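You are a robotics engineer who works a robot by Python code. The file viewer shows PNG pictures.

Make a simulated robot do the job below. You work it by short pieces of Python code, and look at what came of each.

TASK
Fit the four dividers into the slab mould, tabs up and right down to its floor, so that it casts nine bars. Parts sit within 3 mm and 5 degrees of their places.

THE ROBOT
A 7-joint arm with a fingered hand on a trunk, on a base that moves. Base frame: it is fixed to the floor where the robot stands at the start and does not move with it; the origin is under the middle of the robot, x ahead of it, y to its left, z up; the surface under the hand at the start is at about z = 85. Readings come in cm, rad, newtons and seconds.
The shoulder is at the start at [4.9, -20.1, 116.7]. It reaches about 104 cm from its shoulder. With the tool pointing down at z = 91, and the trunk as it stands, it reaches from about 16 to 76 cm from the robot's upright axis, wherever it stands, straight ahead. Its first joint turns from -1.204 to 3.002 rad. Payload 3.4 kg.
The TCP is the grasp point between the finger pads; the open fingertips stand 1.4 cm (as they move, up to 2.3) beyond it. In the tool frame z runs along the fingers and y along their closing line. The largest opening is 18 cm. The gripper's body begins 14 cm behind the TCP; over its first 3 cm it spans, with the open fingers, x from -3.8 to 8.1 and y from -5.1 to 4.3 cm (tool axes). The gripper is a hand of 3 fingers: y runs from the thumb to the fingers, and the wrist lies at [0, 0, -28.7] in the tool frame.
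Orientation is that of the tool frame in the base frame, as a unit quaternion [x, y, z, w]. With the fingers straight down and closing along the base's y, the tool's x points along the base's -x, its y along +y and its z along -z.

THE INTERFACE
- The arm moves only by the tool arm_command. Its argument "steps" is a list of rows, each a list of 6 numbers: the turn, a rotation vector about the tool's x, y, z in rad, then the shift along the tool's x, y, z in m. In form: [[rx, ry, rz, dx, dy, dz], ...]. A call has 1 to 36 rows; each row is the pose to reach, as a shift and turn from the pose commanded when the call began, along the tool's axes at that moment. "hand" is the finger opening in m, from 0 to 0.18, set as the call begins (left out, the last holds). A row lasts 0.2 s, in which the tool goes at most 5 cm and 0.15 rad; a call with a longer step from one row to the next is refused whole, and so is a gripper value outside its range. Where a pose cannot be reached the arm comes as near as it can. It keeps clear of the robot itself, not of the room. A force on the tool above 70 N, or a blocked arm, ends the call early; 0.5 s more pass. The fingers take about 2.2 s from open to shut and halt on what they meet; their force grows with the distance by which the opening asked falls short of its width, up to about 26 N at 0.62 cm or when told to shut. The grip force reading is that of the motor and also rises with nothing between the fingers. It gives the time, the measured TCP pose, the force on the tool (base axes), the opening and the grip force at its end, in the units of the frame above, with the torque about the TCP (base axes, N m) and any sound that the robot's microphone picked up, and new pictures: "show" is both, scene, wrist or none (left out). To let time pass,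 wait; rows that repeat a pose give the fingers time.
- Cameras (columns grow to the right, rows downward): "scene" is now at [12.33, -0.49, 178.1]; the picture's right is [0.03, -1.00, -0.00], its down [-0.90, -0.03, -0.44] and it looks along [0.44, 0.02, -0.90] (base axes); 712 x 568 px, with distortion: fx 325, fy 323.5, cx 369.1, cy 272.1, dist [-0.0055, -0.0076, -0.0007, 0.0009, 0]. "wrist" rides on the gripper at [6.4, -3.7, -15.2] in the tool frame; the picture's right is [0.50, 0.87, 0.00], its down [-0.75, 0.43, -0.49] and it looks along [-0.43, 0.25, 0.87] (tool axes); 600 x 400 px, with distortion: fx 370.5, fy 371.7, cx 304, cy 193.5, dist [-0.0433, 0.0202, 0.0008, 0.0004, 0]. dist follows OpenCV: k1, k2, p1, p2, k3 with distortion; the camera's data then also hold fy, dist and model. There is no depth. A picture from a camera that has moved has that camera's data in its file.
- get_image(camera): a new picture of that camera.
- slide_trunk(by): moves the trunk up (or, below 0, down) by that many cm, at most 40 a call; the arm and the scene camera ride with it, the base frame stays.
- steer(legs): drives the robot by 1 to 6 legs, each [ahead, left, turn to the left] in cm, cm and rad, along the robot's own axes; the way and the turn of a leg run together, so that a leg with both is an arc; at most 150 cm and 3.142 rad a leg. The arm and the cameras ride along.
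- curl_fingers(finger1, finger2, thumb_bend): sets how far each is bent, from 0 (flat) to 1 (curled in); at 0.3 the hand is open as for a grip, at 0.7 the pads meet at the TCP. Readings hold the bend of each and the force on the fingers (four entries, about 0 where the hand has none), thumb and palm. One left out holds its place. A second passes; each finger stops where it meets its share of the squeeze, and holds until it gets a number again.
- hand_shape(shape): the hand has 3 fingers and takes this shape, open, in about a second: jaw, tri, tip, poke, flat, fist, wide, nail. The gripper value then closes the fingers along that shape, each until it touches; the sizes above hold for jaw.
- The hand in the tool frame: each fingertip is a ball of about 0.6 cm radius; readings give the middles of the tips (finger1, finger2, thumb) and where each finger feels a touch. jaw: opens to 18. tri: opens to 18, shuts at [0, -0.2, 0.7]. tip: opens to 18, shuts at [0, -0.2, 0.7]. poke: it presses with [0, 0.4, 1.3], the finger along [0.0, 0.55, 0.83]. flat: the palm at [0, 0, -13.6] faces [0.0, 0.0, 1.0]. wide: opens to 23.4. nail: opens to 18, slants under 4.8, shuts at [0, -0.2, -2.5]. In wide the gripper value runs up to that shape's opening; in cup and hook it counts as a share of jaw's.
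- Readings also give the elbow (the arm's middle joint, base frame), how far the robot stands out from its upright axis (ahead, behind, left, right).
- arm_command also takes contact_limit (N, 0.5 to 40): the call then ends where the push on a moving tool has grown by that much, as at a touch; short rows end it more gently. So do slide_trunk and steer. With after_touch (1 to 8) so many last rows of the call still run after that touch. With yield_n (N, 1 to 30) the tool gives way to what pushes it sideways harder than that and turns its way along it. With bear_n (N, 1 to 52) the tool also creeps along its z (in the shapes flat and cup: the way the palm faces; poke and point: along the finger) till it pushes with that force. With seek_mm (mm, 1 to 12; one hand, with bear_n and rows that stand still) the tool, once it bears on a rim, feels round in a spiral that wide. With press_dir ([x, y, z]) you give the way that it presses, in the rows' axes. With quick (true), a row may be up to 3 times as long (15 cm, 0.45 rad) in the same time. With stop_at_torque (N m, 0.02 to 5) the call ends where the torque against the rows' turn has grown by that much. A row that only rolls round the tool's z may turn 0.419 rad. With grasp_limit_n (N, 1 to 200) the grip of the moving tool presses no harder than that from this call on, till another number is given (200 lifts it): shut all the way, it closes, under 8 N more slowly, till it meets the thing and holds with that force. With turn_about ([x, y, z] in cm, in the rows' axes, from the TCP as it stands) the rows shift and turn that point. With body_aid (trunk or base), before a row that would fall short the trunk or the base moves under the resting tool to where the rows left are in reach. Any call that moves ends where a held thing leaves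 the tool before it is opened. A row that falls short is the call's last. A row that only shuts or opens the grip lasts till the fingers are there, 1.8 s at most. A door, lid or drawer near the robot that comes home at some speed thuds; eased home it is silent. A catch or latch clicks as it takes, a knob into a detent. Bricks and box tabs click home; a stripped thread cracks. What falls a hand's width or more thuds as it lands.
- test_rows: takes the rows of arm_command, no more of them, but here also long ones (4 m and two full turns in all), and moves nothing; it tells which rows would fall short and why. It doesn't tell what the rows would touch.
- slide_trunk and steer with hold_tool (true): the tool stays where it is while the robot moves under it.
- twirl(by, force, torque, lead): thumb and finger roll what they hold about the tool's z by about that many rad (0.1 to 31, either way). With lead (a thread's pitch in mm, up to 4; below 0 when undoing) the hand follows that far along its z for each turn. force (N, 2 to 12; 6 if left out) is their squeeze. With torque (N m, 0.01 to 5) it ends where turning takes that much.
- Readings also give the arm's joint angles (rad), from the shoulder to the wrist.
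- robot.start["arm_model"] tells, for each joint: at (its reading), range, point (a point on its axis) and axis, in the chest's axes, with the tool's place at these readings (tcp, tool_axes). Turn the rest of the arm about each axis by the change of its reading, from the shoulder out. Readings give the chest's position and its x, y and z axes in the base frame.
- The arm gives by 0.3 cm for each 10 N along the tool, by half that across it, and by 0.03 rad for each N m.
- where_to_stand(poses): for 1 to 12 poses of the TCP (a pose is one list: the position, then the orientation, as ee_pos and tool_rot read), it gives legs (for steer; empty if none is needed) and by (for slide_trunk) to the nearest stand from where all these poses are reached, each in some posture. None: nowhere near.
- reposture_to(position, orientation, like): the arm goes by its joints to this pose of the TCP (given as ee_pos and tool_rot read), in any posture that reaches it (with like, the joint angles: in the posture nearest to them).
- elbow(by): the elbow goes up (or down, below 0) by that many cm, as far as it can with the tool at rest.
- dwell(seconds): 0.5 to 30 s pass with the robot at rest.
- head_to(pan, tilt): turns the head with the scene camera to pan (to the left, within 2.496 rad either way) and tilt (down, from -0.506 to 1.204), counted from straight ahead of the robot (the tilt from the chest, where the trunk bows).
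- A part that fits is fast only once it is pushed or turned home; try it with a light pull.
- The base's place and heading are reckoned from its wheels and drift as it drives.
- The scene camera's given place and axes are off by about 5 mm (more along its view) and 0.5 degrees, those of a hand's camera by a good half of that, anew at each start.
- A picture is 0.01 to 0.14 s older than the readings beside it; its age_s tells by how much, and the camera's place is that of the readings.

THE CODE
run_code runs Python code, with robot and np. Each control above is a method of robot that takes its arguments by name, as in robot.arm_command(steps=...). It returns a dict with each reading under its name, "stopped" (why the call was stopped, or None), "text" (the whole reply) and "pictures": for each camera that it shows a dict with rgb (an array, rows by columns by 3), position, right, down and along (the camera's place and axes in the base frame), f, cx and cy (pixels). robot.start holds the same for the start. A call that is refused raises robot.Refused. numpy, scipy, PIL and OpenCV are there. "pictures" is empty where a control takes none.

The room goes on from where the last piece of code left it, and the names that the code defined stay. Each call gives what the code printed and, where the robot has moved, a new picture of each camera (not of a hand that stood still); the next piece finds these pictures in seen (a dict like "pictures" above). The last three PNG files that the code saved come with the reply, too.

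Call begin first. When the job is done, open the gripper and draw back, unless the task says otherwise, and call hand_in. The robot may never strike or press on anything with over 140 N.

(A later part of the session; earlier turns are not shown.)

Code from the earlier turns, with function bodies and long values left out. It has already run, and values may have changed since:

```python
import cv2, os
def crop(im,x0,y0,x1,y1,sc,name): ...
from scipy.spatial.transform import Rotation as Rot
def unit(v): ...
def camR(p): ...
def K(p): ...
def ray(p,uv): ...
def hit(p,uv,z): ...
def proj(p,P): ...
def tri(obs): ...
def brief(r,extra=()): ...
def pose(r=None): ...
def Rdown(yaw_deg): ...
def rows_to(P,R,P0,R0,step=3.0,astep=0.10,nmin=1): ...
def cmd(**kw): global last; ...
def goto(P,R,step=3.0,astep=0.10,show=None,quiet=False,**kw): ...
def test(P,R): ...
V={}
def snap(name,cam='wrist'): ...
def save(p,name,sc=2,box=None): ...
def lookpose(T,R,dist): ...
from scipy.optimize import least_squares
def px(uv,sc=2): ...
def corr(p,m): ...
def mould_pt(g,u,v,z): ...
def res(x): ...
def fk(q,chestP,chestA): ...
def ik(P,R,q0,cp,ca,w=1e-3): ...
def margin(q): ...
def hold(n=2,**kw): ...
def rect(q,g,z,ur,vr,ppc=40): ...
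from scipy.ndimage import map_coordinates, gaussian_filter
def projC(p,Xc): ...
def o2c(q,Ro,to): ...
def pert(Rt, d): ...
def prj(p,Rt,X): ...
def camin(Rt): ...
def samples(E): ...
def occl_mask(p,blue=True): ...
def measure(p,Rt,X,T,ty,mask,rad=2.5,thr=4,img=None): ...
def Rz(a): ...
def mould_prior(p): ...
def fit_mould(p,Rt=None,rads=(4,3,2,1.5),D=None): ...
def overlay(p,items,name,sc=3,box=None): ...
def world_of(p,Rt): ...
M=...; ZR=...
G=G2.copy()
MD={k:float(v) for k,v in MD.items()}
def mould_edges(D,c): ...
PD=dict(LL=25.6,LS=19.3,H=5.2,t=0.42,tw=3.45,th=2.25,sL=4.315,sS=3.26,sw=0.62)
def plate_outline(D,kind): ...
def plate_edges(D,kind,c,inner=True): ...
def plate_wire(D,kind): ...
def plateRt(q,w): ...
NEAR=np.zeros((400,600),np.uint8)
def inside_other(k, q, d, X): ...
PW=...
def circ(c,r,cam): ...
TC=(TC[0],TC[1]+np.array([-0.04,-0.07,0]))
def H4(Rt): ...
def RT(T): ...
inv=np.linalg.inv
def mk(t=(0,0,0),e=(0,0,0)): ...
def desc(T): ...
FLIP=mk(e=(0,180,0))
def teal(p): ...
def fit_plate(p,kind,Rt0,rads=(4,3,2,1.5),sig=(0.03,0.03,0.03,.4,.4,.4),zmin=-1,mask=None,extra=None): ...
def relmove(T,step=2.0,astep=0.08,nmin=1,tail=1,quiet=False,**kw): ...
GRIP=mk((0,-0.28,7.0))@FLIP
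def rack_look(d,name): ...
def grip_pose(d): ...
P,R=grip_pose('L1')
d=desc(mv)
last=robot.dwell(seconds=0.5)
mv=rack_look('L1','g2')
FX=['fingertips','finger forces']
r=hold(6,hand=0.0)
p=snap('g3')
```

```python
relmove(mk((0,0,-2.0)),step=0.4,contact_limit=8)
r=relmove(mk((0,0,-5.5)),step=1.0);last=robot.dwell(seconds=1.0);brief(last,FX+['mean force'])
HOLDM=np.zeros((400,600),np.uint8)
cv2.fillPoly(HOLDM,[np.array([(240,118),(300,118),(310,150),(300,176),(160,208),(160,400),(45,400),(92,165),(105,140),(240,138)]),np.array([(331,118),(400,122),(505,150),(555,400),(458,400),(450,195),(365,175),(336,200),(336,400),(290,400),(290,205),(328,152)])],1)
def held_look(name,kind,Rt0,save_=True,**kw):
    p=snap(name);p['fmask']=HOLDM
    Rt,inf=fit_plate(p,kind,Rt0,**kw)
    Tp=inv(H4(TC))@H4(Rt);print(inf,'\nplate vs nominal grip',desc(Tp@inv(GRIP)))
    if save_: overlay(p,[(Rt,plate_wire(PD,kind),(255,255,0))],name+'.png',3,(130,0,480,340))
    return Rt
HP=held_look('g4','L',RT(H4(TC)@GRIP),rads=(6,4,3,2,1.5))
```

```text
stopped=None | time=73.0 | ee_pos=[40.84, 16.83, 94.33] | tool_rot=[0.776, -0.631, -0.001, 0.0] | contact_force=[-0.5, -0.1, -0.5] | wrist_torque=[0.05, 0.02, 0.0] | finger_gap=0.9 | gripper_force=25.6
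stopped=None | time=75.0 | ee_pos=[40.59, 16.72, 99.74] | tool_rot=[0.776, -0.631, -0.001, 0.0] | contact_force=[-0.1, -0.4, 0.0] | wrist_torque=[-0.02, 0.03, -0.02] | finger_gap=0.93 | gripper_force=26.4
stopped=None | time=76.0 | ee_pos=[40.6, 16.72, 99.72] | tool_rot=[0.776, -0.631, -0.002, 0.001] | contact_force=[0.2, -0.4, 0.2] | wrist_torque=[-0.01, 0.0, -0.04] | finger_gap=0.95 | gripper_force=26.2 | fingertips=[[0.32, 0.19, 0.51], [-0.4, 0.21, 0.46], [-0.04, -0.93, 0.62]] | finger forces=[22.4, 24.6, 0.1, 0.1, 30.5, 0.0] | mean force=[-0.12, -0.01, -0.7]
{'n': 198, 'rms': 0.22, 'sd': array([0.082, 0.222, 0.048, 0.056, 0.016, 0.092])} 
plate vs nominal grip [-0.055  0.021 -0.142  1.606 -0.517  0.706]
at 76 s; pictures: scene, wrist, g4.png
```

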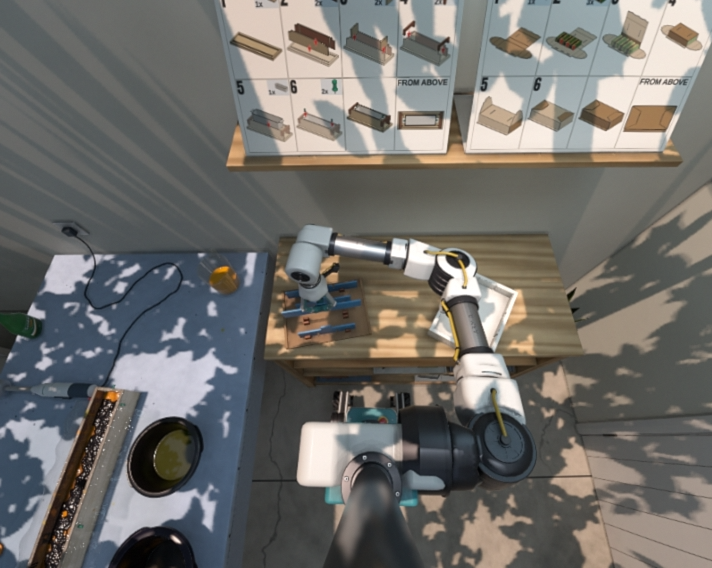

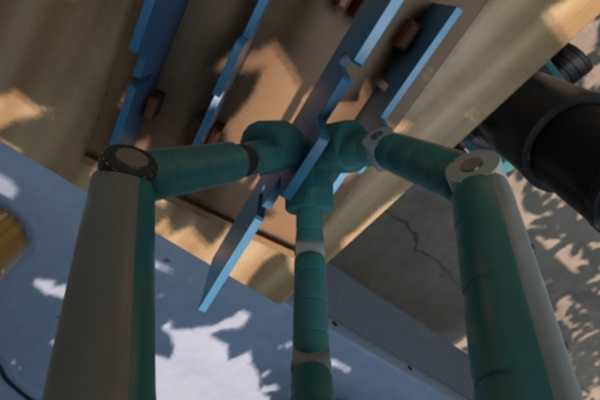

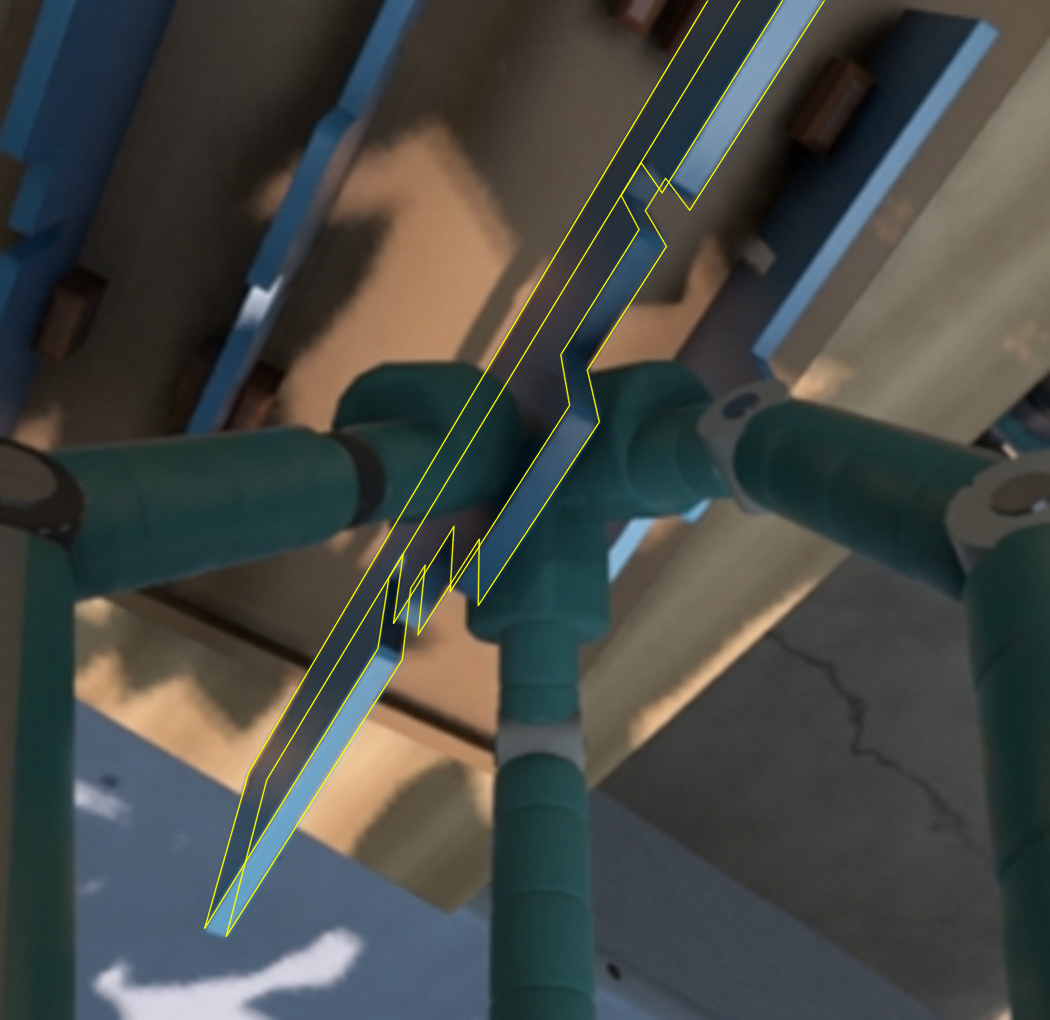

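```python
_pe=plate_edges
def plate_edges(D,kind,c,inner=True):
    E=_pe(D,kind,c,inner)
    L=D['L'+kind]/2;H=D['H'];tw=D['tw']/2;th=D['th'];sp=D['s'+kind];sw=D['sw']/2;t=D['t']/2;sy=np.sign(c[1])
    if inner:
        cs=[(L,H),(-L,H),(tw,H+th),(-tw,H+th)]
        if kind=='L': cs+=[(sp+sw,H),(sp-sw,H),(-sp+sw,H),(-sp-sw,H)]
        for x,z in cs: E.append(((x,-.08,z),(x,.08,z),'c',2))
    return E
def plate_mask(p,Rt,kind,dil=9):
    m=np.zeros((400,600),np.uint8);L=PD['L'+kind]/2;H=PD['H'];tw=PD['tw']/2
    xs=np.linspace(-L,L,9)
    bxs=[[(x,y,z) for x in(a,b) for y in(-.25,.25) for z in(0,H)] for a,b in zip(xs[:-1],xs[1:])]+[[(x,y,z) for x in(-tw,tw) for y in(-.25,.25) for z in(H,H+PD['th'])]]
    for bx in bxs:
        Xc=np.array(bx)@Rt[0].T+Rt[1]
        if Xc[:,2].min()<3 or np.abs(Xc[:,:2]/Xc[:,2:]).max()>1.6: continue
        cv2.fillConvexPoly(m,cv2.convexHull(np.round(projC(p,Xc)).astype(np.int32)),1)
    return cv2.dilate(m,np.ones((dil,dil),np.uint8))
def fit_mould(p,Rt=None,rads=(4,3,2,1.5),D=None,mask=None):
    D=D or MD;Rp=mould_prior(p);Rt=Rt or Rp;mask=occl_mask(p) if mask is None else mask
    for rad in rads:
        X,T,ty=samples([e[:3]+(e[3]*2,) for e in mould_edges(D,camin(Rt))])
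        uv,n,o,w=measure(p,Rt,X,T,ty,mask,rad);k=(w>0)&(ty!='f')
        if rad>=3: k&=(np.abs(X[:,2])<1e-6)
        tgt=uv[k]+n[k]*o[k,None]
        def f(d):
            R2=pert(Rt,d);rv=Rot.from_matrix(Rp[0].T@R2[0]).as_rotvec()
            return np.r_[w[k]*((prj(p,R2,X[k])-tgt)*n[k]).sum(1),rv/[.002,.002,.02]*0.5,(camin(R2)-camin(Rp))/[.5,.5,.1]*0.5]
        o_=least_squares(f,np.zeros(6),loss='soft_l1',f_scale=0.3);Rt=pert(Rt,o_.x)
    cov=inv(o_.jac.T@o_.jac)*0.3**2
    return Rt,dict(n=int(k.sum()),rms=round(float(np.median(np.abs(o_.fun[:-6]))*1.48),2),sd=np.sqrt(np.diag(cov))*[57.3,57.3,57.3,1,1,1])
PLACED=[]  # (kind, pose in mould frame)
def seat(kind,side,yaw):
    return mk((0,side*MD['gv'],-MD['H']),(0,0,yaw)) if kind=='L' else mk((side*MD['gu'],0,-MD['H']),(0,0,yaw))
def rim_wire(D):
    E=[]
    for L,W in((D['L'],D['W']),(D['l'],D['w'])):
        c=[(-L/2,-W/2,0),(L/2,-W/2,0),(L/2,W/2,0),(-L/2,W/2,0)];E+=list(zip(c,c[1:]+c[:1]))
    for sx in(-1,1):
        for g in(-1,1):
            for e in(-1,1):
                y=g*D['gv']+e*D['gw']/2;E+=[((sx*D['li']/2,y,0),(sx*D['l']/2,y,0)),((sx*D['li']/2,y,0),(sx*D['li']/2,y,-D['H']))]
                x=g*D['gu']+e*D['gw']/2;E+=[((x,sx*D['wi']/2,0),(x,sx*D['w']/2,0)),((x,sx*D['wi']/2,0),(x,sx*D['wi']/2,-D['H']))]
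    return E
nlook=0
def look(kind,SEAT,draw=True,rads=(3,2,1.5),mr=(4,3,2,1.5),verbose=True,sig=(0.015,0.015,0.015,.1,.1,.1)):
    global HP,nlook,MR,REL,LP
    nlook+=1;p=snap('k%d'%nlook);p['fmask']=HOLDM;LP=p
    pm=plate_mask(p,HP,kind)|HOLDM
    Rp=mould_prior(p)
    for k2,T2 in PLACED: pm|=plate_mask(p,RT(H4(Rp)@T2),k2,13)
    MR,i2=fit_mould(p,rads=mr,mask=pm>0)
    toM=inv(H4(MR))@H4(HP)
    def ex(X):
        Y=X@toM[:3,:3].T+toM[:3,3];ok=~((Y[:,2]<0.15)&(np.abs(X[:,0])>PD['L'+kind]/2-.6))
        if kind=='S': ok&=(Y[:,2]>1.2)|(np.abs(np.abs(X[:,0])-PD['sS'])>1.2)
        return ok
    HP,i1=fit_plate(p,kind,HP,rads=rads,sig=sig,extra=ex)
    REL=inv(SEAT)@inv(H4(MR))@H4(HP)   # plate in the seat's frame
    L=PD['L'+kind]/2
    far=(REL@[L,0,0,1])[:3];near=(REL@[-L,0,0,1])[:3];e=Rot.from_matrix(REL[:3,:3]).as_euler('xyz',degrees=True)
    if verbose: print('plate',i1,'\nmould',i2,*world_of(p,MR))
    print('in hand',desc(inv(H4(TC))@H4(HP)@inv(GRIP)),'| far',far-[L,0,0],'near',near+[L,0,0],'rpy',e)
    if draw:
        overlay(p,[(MR,rim_wire(MD),(255,0,0)),(HP,plate_wire(PD,kind),(255,255,0))],'look.png',2)
        uv=prj(p,HP,[L,0,1])[0].astype(int);save(p,'zoom.png',10,(max(uv[0]-50,0),uv[1]-45,max(uv[0]-50,0)+100,uv[1]+45))
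    return REL
def move_plate_to(Tgt,**kw):
    # Tgt: wanted pose of the plate in the seat's frame
    Tp=inv(H4(TC))@H4(HP);mv=Tp@inv(REL)@Tgt@inv(Tp);print('move',desc(mv));return relmove(mv,**kw)
def tool_for(SEAT,h):
    T=H4((Rz(G[2]),np.array([G[0],G[1],ZR])))@SEAT@mk((0,0,h))@inv(inv(H4(TC))@H4(HP));return T[:3,3],Rot.from_matrix(T[:3,:3])
SEAT=seat('L',-1,180)
P,R=tool_for(SEAT,MD['H']+3);print(P,R.as_quat())
P0,R0=pose()
goto(P0+[0,0,2],R0,step=1)
goto([43,-12,101.7],Rdown(105),step=2)
goto([P[0],P[1],101.5],R,step=2,astep=0.07)
goto(P,R,step=1);last=robot.dwell(seconds=1);brief(last,FX)
look('L',SEAT);
```

```text
[ 41.753 -38.012 100.417] [ 0.971 -0.238  0.001  0.015]
stopped=None | time=77.0 | ee_pos=[40.56, 16.79, 101.65] | tool_rot=[0.776, -0.631, -0.001, 0.0] | contact_force=[-0.1, 0.1, -0.6] | wrist_torque=[0.0, 0.04, 0.03] | finger_gap=0.96 | gripper_force=26.0
stopped=None | time=80.5 | ee_pos=[43.14, -12.03, 101.67] | tool_rot=[0.792, -0.61, 0.0, -0.001] | contact_force=[-0.3, 0.4, -0.6] | wrist_torque=[0.0, 0.01, -0.02] | finger_gap=1.01 | gripper_force=26.1
stopped=None | time=84.0 | ee_pos=[41.89, -38.14, 101.37] | tool_rot=[0.971, -0.237, 0.003, 0.015] | contact_force=[-0.6, 0.2, -0.9] | wrist_torque=[-0.02, 0.01, -0.03] | finger_gap=1.01 | gripper_force=25.9
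stopped=None | time=84.8 | ee_pos=[41.52, -37.86, 100.56] | tool_rot=[0.971, -0.237, 0.003, 0.015] | contact_force=[-0.2, 0.3, -0.2] | wrist_torque=[-0.03, -0.05, -0.03] | finger_gap=1.01 | gripper_force=25.9
stopped=None | time=85.8 | ee_pos=[41.49, -37.87, 100.53] | tool_rot=[0.971, -0.237, 0.003, 0.015] | contact_force=[0.3, -0.3, -1.0] | wrist_torque=[0.02, -0.01, -0.01] | finger_gap=1.01 | gripper_force=26.2 | fingertips=[[0.34, 0.3, 0.53], [-0.32, 0.28, 0.52], [0.05, -0.84, 0.55]] | finger forces=[0.0, 0.1, 0.1, 0.0, 24.3, 0.0]
plate {'n': 108, 'rms': 0.49, 'sd': array([0.097, 0.169, 0.042, 0.021, 0.009, 0.024])} 
mould {'n': 285, 'rms': 0.15, 'sd': array([0.041, 0.049, 0.021, 0.006, 0.005, 0.006])} [ 43.406 -34.863  90.664] [-28.283   0.068   0.005]
in hand [ 0.05  -0.026 -0.252  1.788  0.602  0.885] | far [-0.01  -0.115  6.849] near [-0.001 -0.134  7.51 ] rpy [-0.296  1.473  0.043]
at 86 s; pictures: scene, wrist, look.png, zoom.png
```

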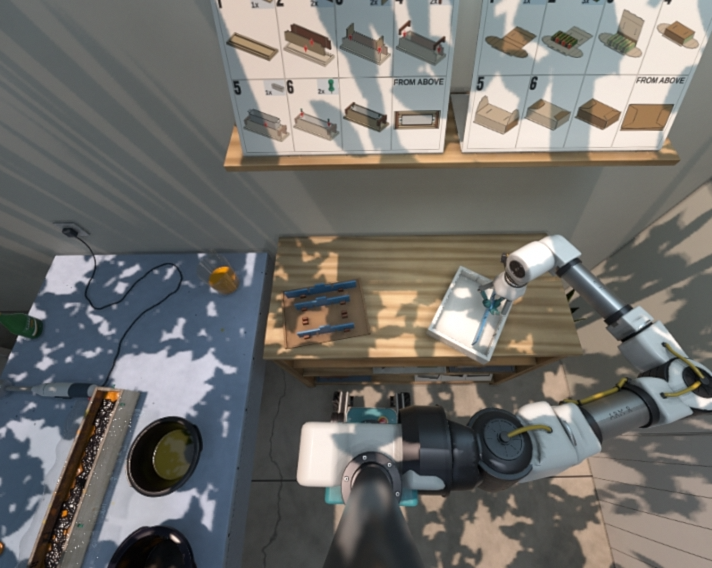

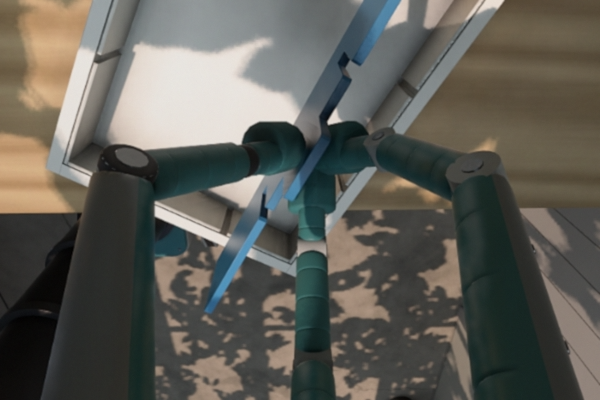

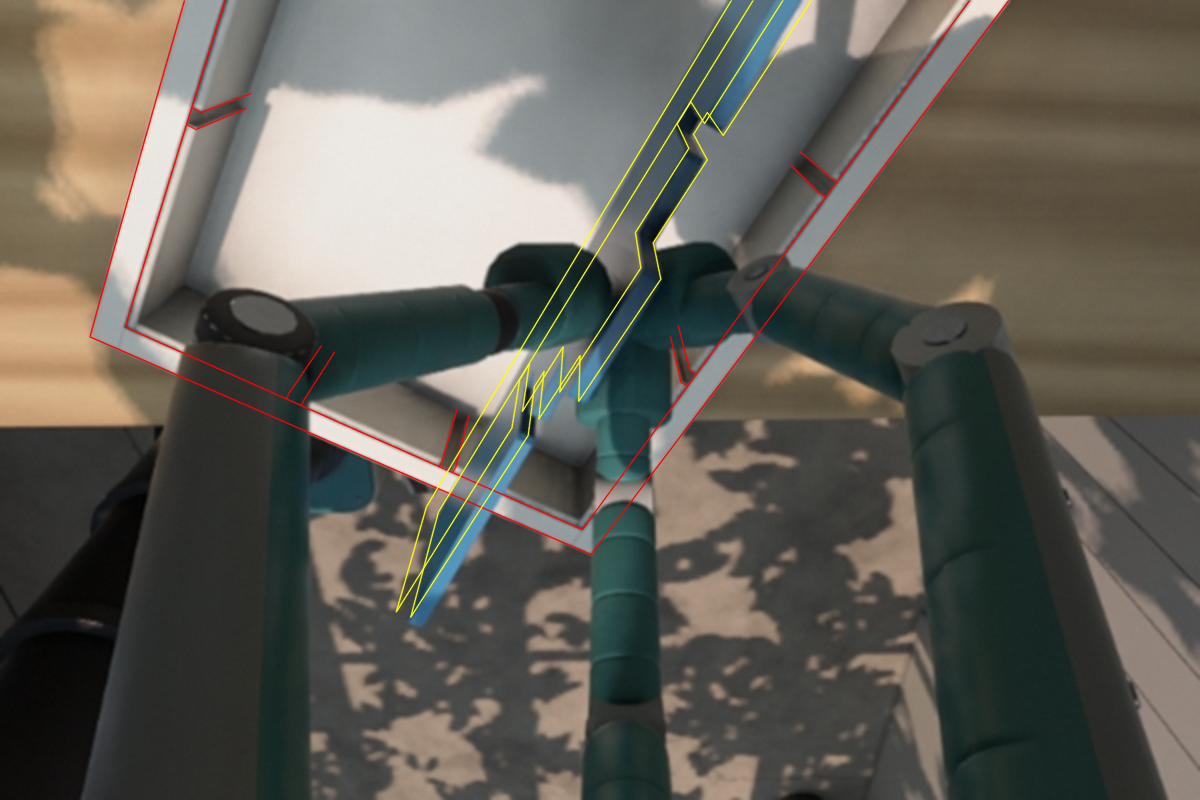

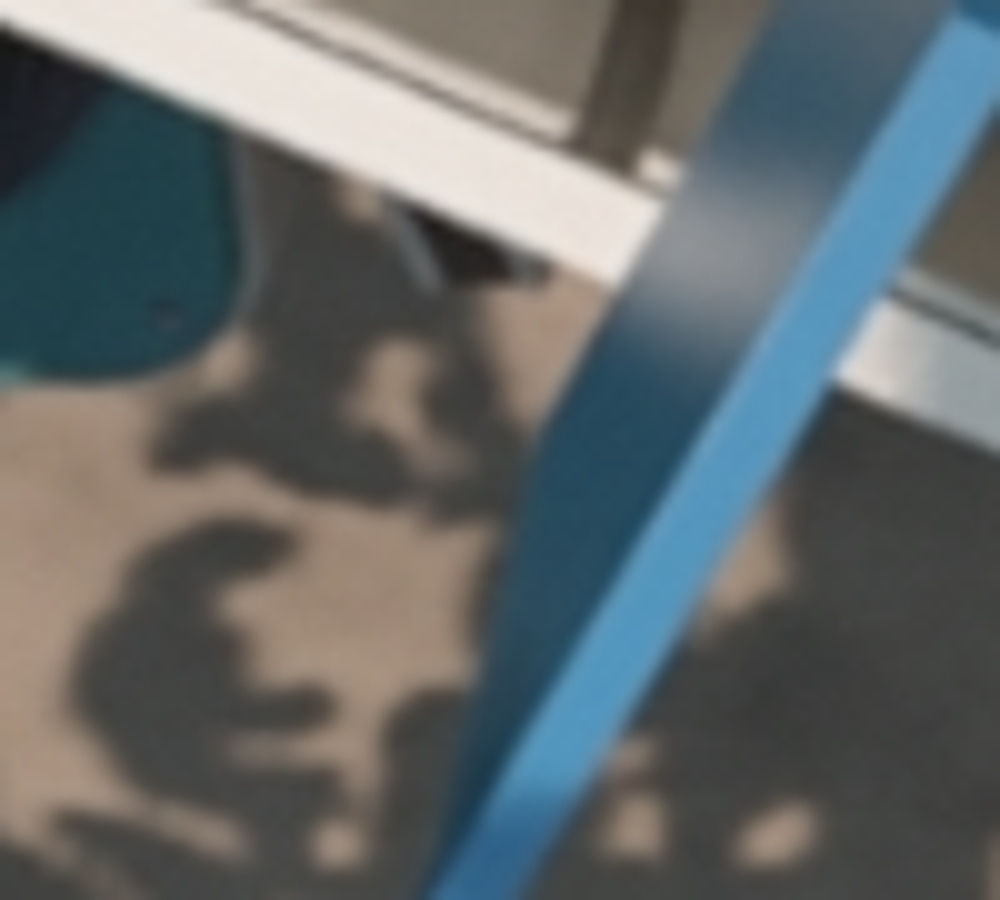

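```python
PIV=np.array([0,0,6.5])
def about(Rt,e,t=(0,0,0)):
    return RT(H4(Rt)@mk(PIV+np.array(t))@mk(e=e)@mk(-PIV))
def coarse_plate(p,kind,Rt0,mask,extra=None,span=1.0):
    im=gaussian_filter(p['rgb'].astype(float),(0.9,0.9,0))
    ch=np.dstack([im.mean(2),1.5*(im[...,2]-im[...,0])])
    gy,gx=np.gradient(ch,axis=(0,1))
    X,T,ty=samples([e[:3]+(e[3]*2,) for e in plate_edges(PD,kind,camin(Rt0))])
    uv=prj(p,Rt0,X);k=(uv[:,0]>8)&(uv[:,0]<592)&(uv[:,1]>8)&(uv[:,1]<392);i=np.clip(np.round(uv).astype(int),0,[599,399]);k&=~mask[i[:,1],i[:,0]]
    if extra: k&=extra(X)
    X=X[k];T=T[k];t2=prj(p,Rt0,X+T*.05)-uv[k];t2/=np.linalg.norm(t2,axis=1)[:,None];n=np.c_[-t2[:,1],t2[:,0]]
    uv0=uv[k];J=np.array([(prj(p,about(Rt0,np.eye(6)[j,:3]*.1,np.eye(6)[j,3:]*.1),X)-uv0)/.1 for j in range(6)])
    def score(D):
        U=uv0[None]+np.tensordot(D,J,1);co=[U[...,1].ravel(),U[...,0].ravel()];s2=0
        for c in range(2):
            s2=s2+(map_coordinates(gx[...,c],co,order=1,mode='nearest').reshape(U.shape[:2])*n[:,0]+map_coordinates(gy[...,c],co,order=1,mode='nearest').reshape(U.shape[:2])*n[:,1])**2
        return np.minimum(np.sqrt(s2),12).mean(1)
    rs=np.random.RandomState(1);sd=np.array([1.5,.8,1.5,.06,.06,.06])*span;mu=np.zeros(6)
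    for it in range(7):
        D=mu+rs.randn(2500 if it==0 else 600,6)*sd;sc=score(D)-0.05*((D/(np.array([1.5,.8,1.5,.06,.06,.06])*span))**2).sum(1);el=D[np.argsort(-sc)[:15]];mu=el[:5].mean(0);sd=np.maximum(el.std(0)*1.1,sd*0.4)
    return about(Rt0,mu[:3],mu[3:])
_fp=fit_plate
def fit_plate2(p,kind,Rt0,extra=None,span=1.0,sig=(0.03,0.02,0.03,.15,.15,.15),**kw):
    mask=p['fmask']>0
    R1=coarse_plate(p,kind,Rt0,mask,extra,span)
    return _fp(p,kind,R1,rads=(2,1.5,1.2),sig=sig,extra=extra)
def inhand(Rt): return desc(mk((0,0,-.5))@inv(H4(TC))@H4(Rt)@inv(GRIP)@mk((0,0,.5)))
H0=RT(H4(TC)@GRIP)
for k in('g3','g4','k1'):
    V[k]['fmask']=HOLDM;Rt,inf=fit_plate2(V[k],'L',H0);print(k,inhand(Rt),inf)
HP=Rt
for i in range(3):
    last=robot.dwell(seconds=1);print(last['finger forces'],last['fingertips'],last.get('touch'),last['finger_gap'])
    p=snap('t%d'%i);p['fmask']=HOLDM;Rt,inf=fit_plate2(p,'L',HP);print(inhand(Rt),inf)
HP=Rt
overlay(p,[(Rt,plate_wire(PD,'L'),(255,255,0))],'o.png',3,(130,0,480,340))
```

```text
g3 [ 0.054  0.124 -0.219  1.277 -0.222  0.242] {'n': 215, 'rms': 0.29, 'sd': array([0.063, 0.102, 0.026, 0.017, 0.007, 0.024])}
g4 [ 0.043 -0.008 -0.207  1.542 -0.674  0.729] {'n': 222, 'rms': 0.25, 'sd': array([0.046, 0.098, 0.023, 0.015, 0.005, 0.025])}
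k1 [ 0.056  0.071 -0.198  1.647 -0.089 -0.776] {'n': 211, 'rms': 0.16, 'sd': array([0.043, 0.173, 0.039, 0.024, 0.006, 0.031])}
[0.1, 0.0, 0.1, 0.1, 24.3, 0.0] [[0.34, 0.3, 0.53], [-0.32, 0.28, 0.52], [0.05, -0.84, 0.55]] [None, None, [0.0, -0.52, 0.49]] 1.01
[ 0.067  0.068 -0.209  1.616 -0.507 -0.699] {'n': 218, 'rms': 0.23, 'sd': array([0.043, 0.106, 0.026, 0.019, 0.006, 0.029])}
[0.0, 0.1, 0.0, 0.0, 24.3, 0.1] [[0.34, 0.3, 0.53], [-0.32, 0.28, 0.52], [0.05, -0.84, 0.55]] [None, None, [-0.11, -0.51, 0.5]] 1.01
[ 0.069  0.066 -0.216  1.614 -0.488 -0.708] {'n': 216, 'rms': 0.2, 'sd': array([0.042, 0.107, 0.027, 0.019, 0.006, 0.028])}
[0.0, 0.0, 0.1, 0.0, 24.4, 0.0] [[0.34, 0.3, 0.53], [-0.32, 0.28, 0.52], [0.05, -0.84, 0.55]] [None, None, [0.01, -0.58, 0.53]] 1.01
[ 0.066  0.068 -0.212  1.619 -0.505 -0.695] {'n': 216, 'rms': 0.22, 'sd': array([0.043, 0.111, 0.028, 0.02 , 0.006, 0.03 ])}
at 89 s; pictures: scene, wrist, o.png
```

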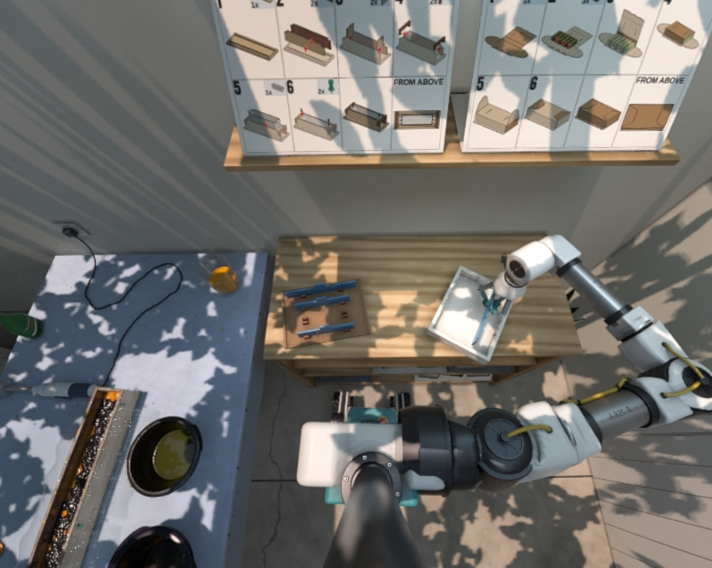

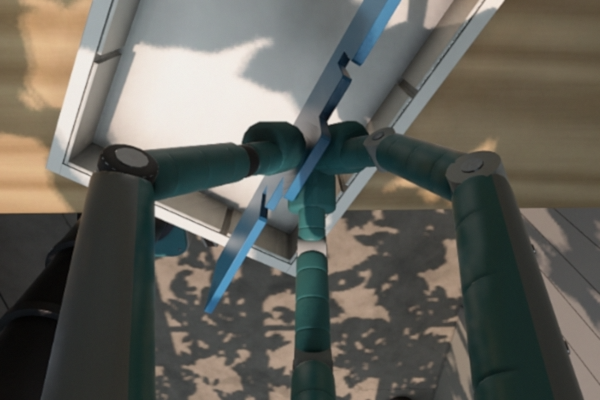

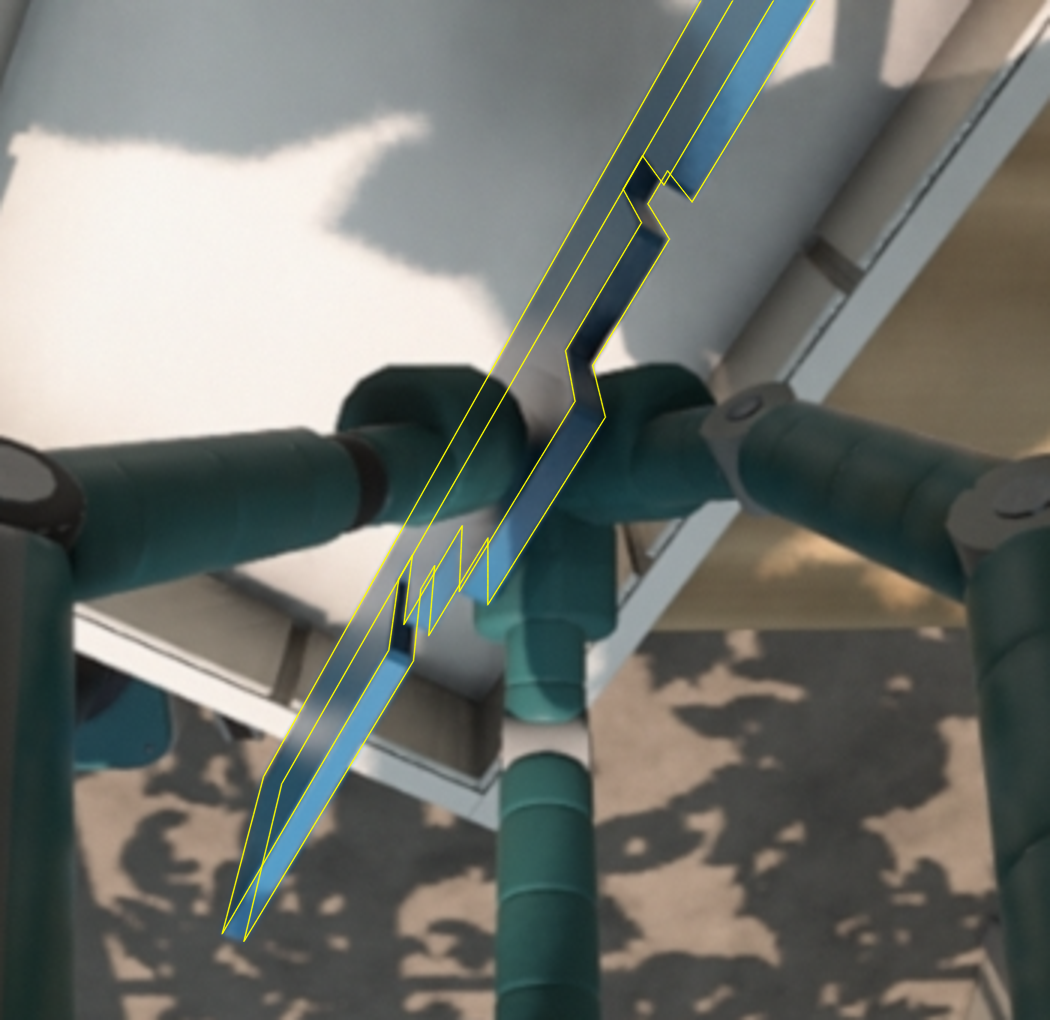

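```python
def look(kind,SEAT,draw=True,mr=(4,3,2,1.5),verbose=False,span=0.6,sig=(0.03,0.02,0.03,.06,.1,.05)):
    global HP,nlook,MR,REL,LP,FAR,NEARP,RPY
    nlook+=1;p=snap('k%d'%nlook);p['fmask']=HOLDM;LP=p
    pm=plate_mask(p,HP,kind,15)|HOLDM
    Rp=mould_prior(p)
    for k2,T2 in PLACED: pm|=plate_mask(p,RT(H4(Rp)@T2),k2,13)
    MR,i2=fit_mould(p,rads=mr,mask=pm>0)
    toM=inv(H4(MR))@H4(HP)
    def ex(X):
        Y=X@toM[:3,:3].T+toM[:3,3];ok=~((Y[:,2]<0.15)&(np.abs(X[:,0])>PD['L'+kind]/2-.6))
        if kind=='S': ok&=(Y[:,2]>1.2)|(np.abs(np.abs(X[:,0])-PD['sS'])>1.2)
        return ok
    HP,i1=fit_plate2(p,kind,HP,extra=ex,span=span,sig=sig)
    REL=inv(SEAT)@inv(H4(MR))@H4(HP)   # plate in the seat's frame
    L=PD['L'+kind]/2
    FAR=(REL@[L,0,0,1])[:3]-[L,0,MD['H']];NEARP=(REL@[-L,0,0,1])[:3]+[L,0,-MD['H']];RPY=Rot.from_matrix(REL[:3,:3]).as_euler('xyz',degrees=True)
    if verbose: print('plate',i1,'\nmould',i2,*world_of(p,MR))
    print('  hand',np.round(inhand(HP),2),'| far',np.round(FAR,2),'near',np.round(NEARP,2),'rpy',np.round(RPY,2),'| rms',i1['rms'],i2['rms'],'mould',np.round(world_of(p,MR)[0],2),round(world_of(p,MR)[1][0],2))
    if draw:
        overlay(p,[(MR,rim_wire(MD),(255,0,0)),(HP,plate_wire(PD,kind),(255,255,0))],'look.png',3,(130,0,480,340))
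        uv=prj(p,RT(H4(MR)@SEAT),[L,0,MD['H']])[0].astype(int);save(p,'zoom.png',12,(max(uv[0]-35,0),uv[1]-35,max(uv[0]-35,0)+70,uv[1]+35))
    return REL
def target(kind,far,pitch=0,yaw=0,roll=0):
    L=PD['L'+kind]/2
    return mk(np.array(far)+[L,0,MD['H']])@mk(e=(roll,pitch,yaw))@mk((-L,0,0))
def settle(t=0.5):
    global last
    last=robot.dwell(seconds=t);print('  F',last.get('mean force',last['contact_force']),'T',last['wrist_torque'],'z',last['ee_pos'][2],'ff',last['finger forces'],[l for l in last['text'].split('\n') if 'sound' in l or 'hear' in l]);return last
look('L',SEAT,draw=False)
move_plate_to(target('L',(-0.05,0,0.6),1.2),step=0.7,quiet=True);settle();look('L',SEAT,draw=False)
move_plate_to(target('L',(-0.05,0,0.3),1.2),step=0.3,quiet=True);settle();look('L',SEAT,verbose=True);
```

```text
hand [ 0.07  0.07 -0.21  1.63 -0.52 -0.69] | far [0.11 0.37 2.96] near [ 0.12 -0.35  3.1 ] rpy [-0.12  0.32  1.61] | rms 0.24 0.15 mould [ 43.4  -34.85  90.66] -28.28
move [ 0.019 -0.08   2.165 -0.148  0.841  1.628]
  F [-0.25, -0.27, -0.55] T [0.02, 0.01, 0.01] z 98.36 ff [0.0, 0.0, 0.0, 0.1, 24.3, 0.0] []
  hand [ 0.07  0.06 -0.25  1.61 -0.37 -0.75] | far [-0.1   0.01  0.69] near [-0.09 -0.05  1.13] rpy [0.1  0.98 0.12] | rms 0.15 0.14 mould [ 43.5  -34.87  90.59] -28.31
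move [-0.082  0.023  0.342  0.104  0.213  0.122]
  F [0.19, -0.08, -0.39] T [-0.01, -0.03, -0.01] z 97.9 ff [0.0, 0.1, 0.1, 0.0, 24.4, 0.0] []
plate {'n': 219, 'rms': 0.15, 'sd': array([0.039, 0.089, 0.021, 0.014, 0.005, 0.021])} 
mould {'n': 285, 'rms': 0.14, 'sd': array([0.037, 0.033, 0.018, 0.005, 0.004, 0.005])} [ 43.554 -34.908  90.542] [-28.243   0.003  -0.034]
  hand [ 0.07  0.06 -0.25  1.61 -0.31 -0.78] | far [-0.04 -0.16  0.18] near [-0.03  0.01  0.81] rpy [-0.18  1.39 -0.38] | rms 0.15 0.14 mould [ 43.55 -34.91  90.54] -28.24
at 92 s; pictures: scene, wrist, look.png, zoom.png
```

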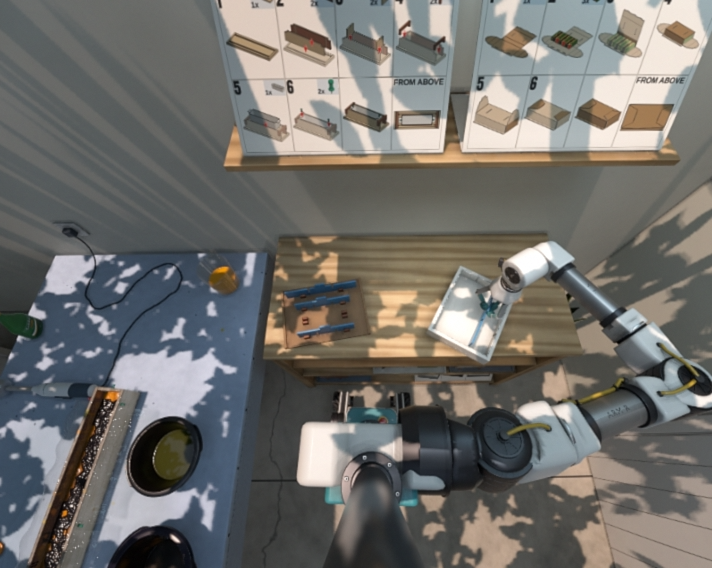

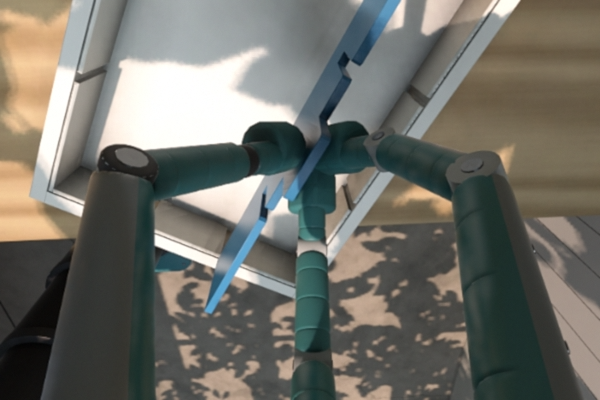

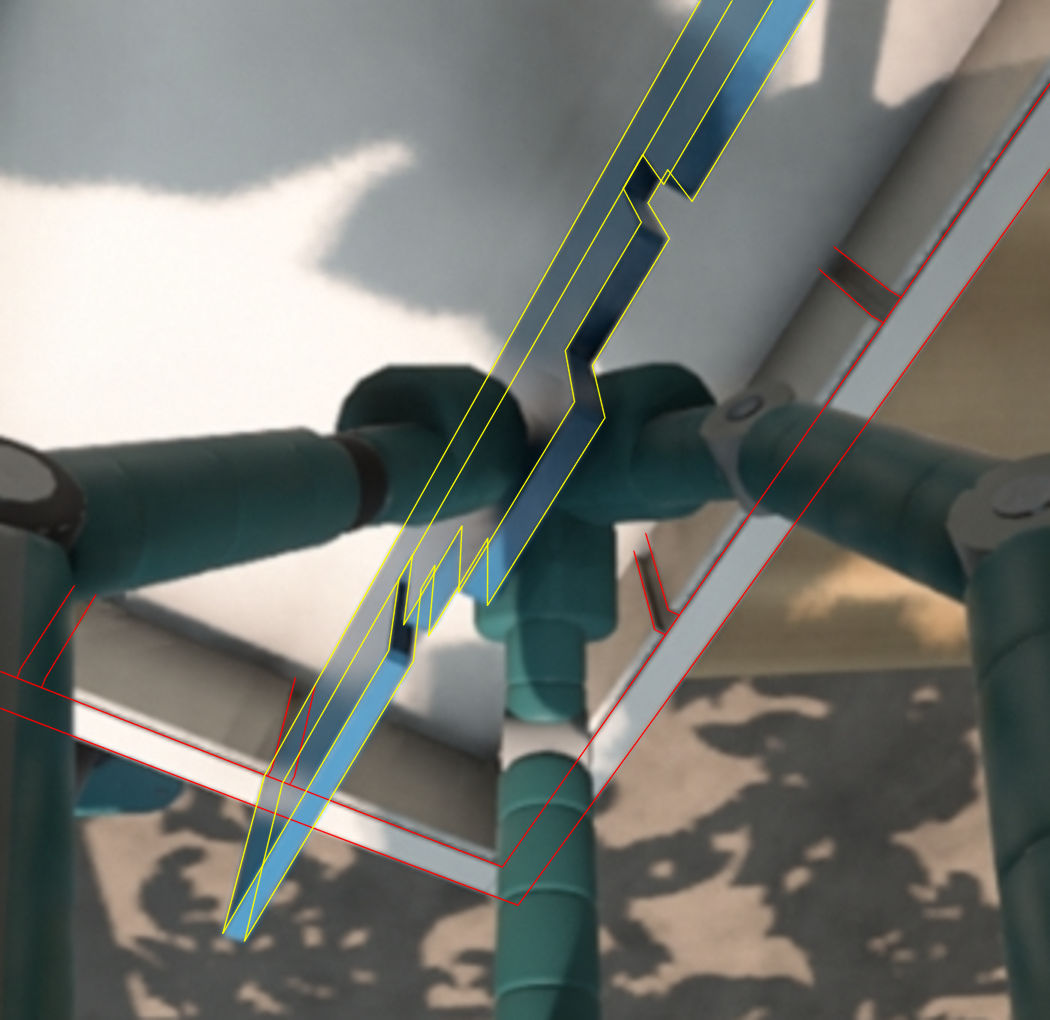

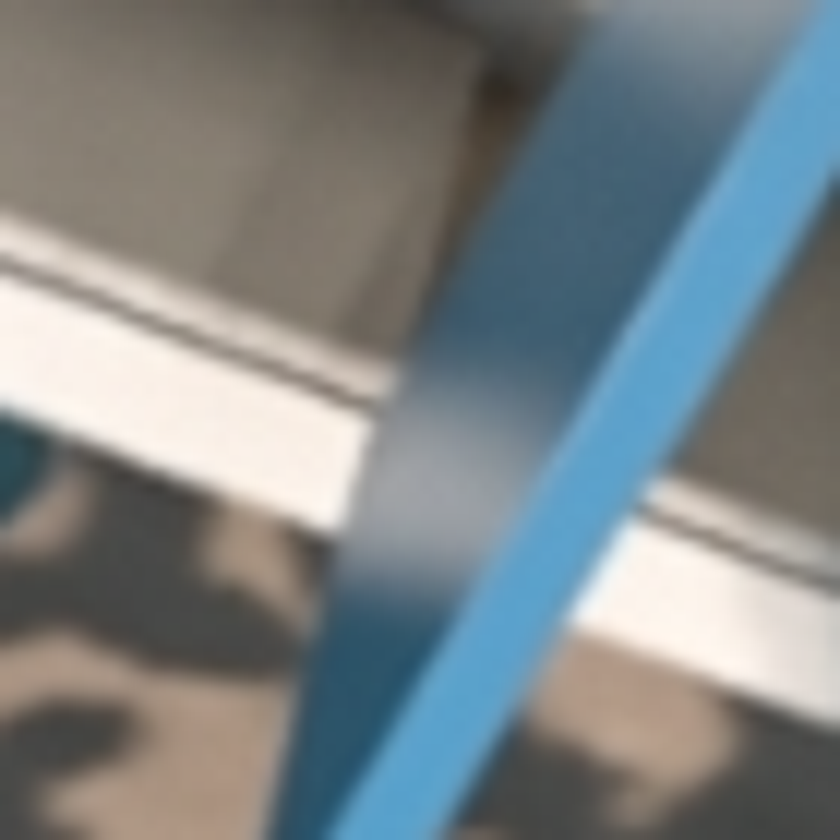

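```python
for T in (mk((0,0,-0.3)),mk((0,0,0.15)),mk((0,0.08,0)),mk(e=(0,0,-0.15)),mk(e=(0,0,-0.15)),mk((0,0,0.1))):
    print(desc(T));relmove(T,quiet=True);print('  ',last['joint angles']);robot.dwell(seconds=0.5);look('L',SEAT,draw=False)
```

```text
[ 0.   0.  -0.3  0.   0.   0. ]
   [1.229, 1.367, -1.4, 1.902, -1.735, 1.443, -0.513]
  hand [ 0.07  0.06 -0.25  1.62 -0.33 -0.77] | far [ 0.02 -0.08  0.54] near [0.03 0.09 1.15] rpy [-0.2   1.37 -0.38] | rms 0.15 0.14 mould [ 43.56 -34.94  90.66] -28.28
[0.   0.   0.15 0.   0.   0.  ]
   [1.229, 1.367, -1.4, 1.902, -1.735, 1.443, -0.513]
  hand [ 0.07  0.06 -0.25  1.63 -0.31 -0.78] | far [-0.   -0.06  0.47] near [0.01 0.11 1.09] rpy [-0.19  1.38 -0.37] | rms 0.16 0.15 mould [ 43.45 -34.88  90.53] -28.34
[0.   0.08 0.   0.   0.   0.  ]
   [1.227, 1.367, -1.4, 1.902, -1.735, 1.442, -0.513]
  hand [ 0.07  0.06 -0.25  1.62 -0.34 -0.78] | far [-0.01 -0.04  0.4 ] near [0.   0.13 1.02] rpy [-0.22  1.37 -0.38] | rms 0.16 0.14 mould [ 43.52 -34.85  90.61] -28.32
[ 0.    0.    0.    0.    0.   -0.15]
   [1.227, 1.367, -1.401, 1.901, -1.735, 1.442, -0.515]
  hand [ 0.07  0.06 -0.25  1.62 -0.31 -0.78] | far [-0.01 -0.04  0.4 ] near [-0.    0.13  1.03] rpy [-0.23  1.39 -0.38] | rms 0.16 0.15 mould [ 43.52 -34.84  90.61] -28.3
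[ 0.    0.    0.    0.    0.   -0.15]
   [1.227, 1.37, -1.4, 1.902, -1.733, 1.442, -0.524]
  hand [ 0.07  0.06 -0.25  1.63 -0.34 -0.78] | far [0.07 0.14 0.47] near [0.08 0.09 1.05] rpy [-0.23  1.28  0.13] | rms 0.15 0.15 mould [ 43.44 -34.8   90.58] -28.39
[0.  0.  0.1 0.  0.  0. ]
   [1.225, 1.368, -1.4, 1.902, -1.735, 1.44, -0.522]
  hand [ 0.07  0.06 -0.26  1.63 -0.3  -0.78] | far [0.11 0.08 0.4 ] near [0.11 0.02 1.  ] rpy [-0.23  1.33  0.14] | rms 0.16 0.14 mould [ 43.54 -34.86  90.62] -28.3
at 98 s; pictures: scene, wrist
```

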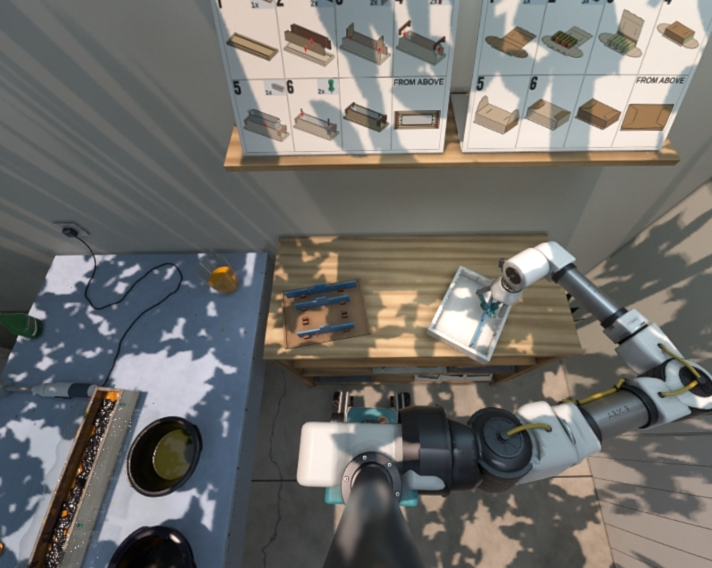

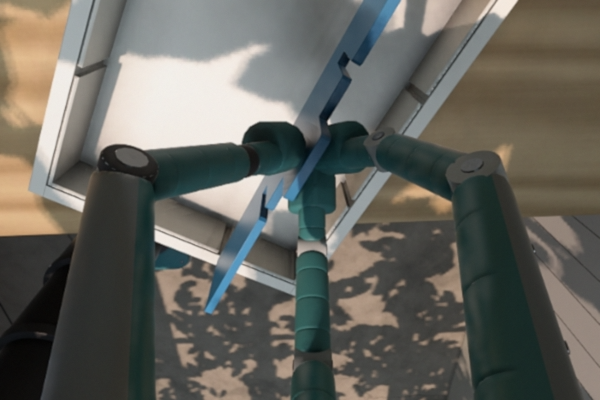

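```python
def shift(d,**kw):
    # shift of the plate in the seat's frame
    Tp=inv(H4(TC))@H4(HP);Rr=Tp[:3,:3]@REL[:3,:3].T
    kw.setdefault('quiet',True)
    return relmove(mk(Rr@np.array(d,float)),**kw)
shift((-0.14,-0.05,-0.1));settle();look('L',SEAT,draw=False)
for zt in (0.12,0.0,-0.15):
    d=np.array([-0.06,0,zt])-FAR;d[:2]*=0.8;print('shift',d)
    if FAR[2]<0.2 and (abs(FAR[1])>0.07 or FAR[0]>0.03): d[2]=0
    shift(d,contact_limit=3);print(last['stopped']);settle();look('L',SEAT)
```

```text
F [0.11, 0.25, -0.65] T [0.02, -0.02, 0.02] z 98.14 ff [0.0, 0.0, 0.0, 0.1, 24.2, 0.0] []
  hand [ 0.07  0.06 -0.26  1.62 -0.34 -0.78] | far [-0.13  0.08  0.34] near [-0.13  0.02  0.93] rpy [-0.23  1.31  0.12] | rms 0.16 0.14 mould [ 43.53 -34.84  90.59] -28.32
shift [ 0.058 -0.064 -0.22 ]
None
  F [0.12, 0.19, -0.61] T [-0.01, -0.02, 0.02] z 97.68 ff [0.0, 0.0, 0.0, 0.0, 24.2, 0.0] []
  hand [ 0.07  0.06 -0.26  1.62 -0.37 -0.78] | far [-0.07 -0.03  0.03] near [-0.06 -0.08  0.58] rpy [-0.22  1.23  0.12] | rms 0.15 0.15 mould [ 43.5  -34.81  90.53] -28.27
shift [ 0.007  0.022 -0.031]
None
  F [0.14, -0.12, -0.66] T [-0.01, 0.01, 0.02] z 97.69 ff [0.0, 0.1, 0.0, 0.0, 24.2, 0.1] []
  hand [ 0.07  0.06 -0.25  1.62 -0.37 -0.78] | far [-0.08 -0.03  0.03] near [-0.07 -0.09  0.59] rpy [-0.23  1.25  0.13] | rms 0.15 0.14 mould [ 43.49 -34.81  90.53] -28.28
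shift [ 0.012  0.024 -0.18 ]
None
  F [-0.41, -0.24, -0.9] T [0.01, 0.01, 0.03] z 97.54 ff [0.0, 0.0, 0.1, 0.1, 24.3, 0.0] []
  hand [ 0.07  0.06 -0.26  1.61 -0.35 -0.79] | far [-0.05 -0.07 -0.19] near [-0.04 -0.14  0.39] rpy [-0.22  1.29  0.15] | rms 0.15 0.14 mould [ 43.46 -34.85  90.63] -28.29
at 103 s; pictures: scene, wrist, look.png, zoom.png
```

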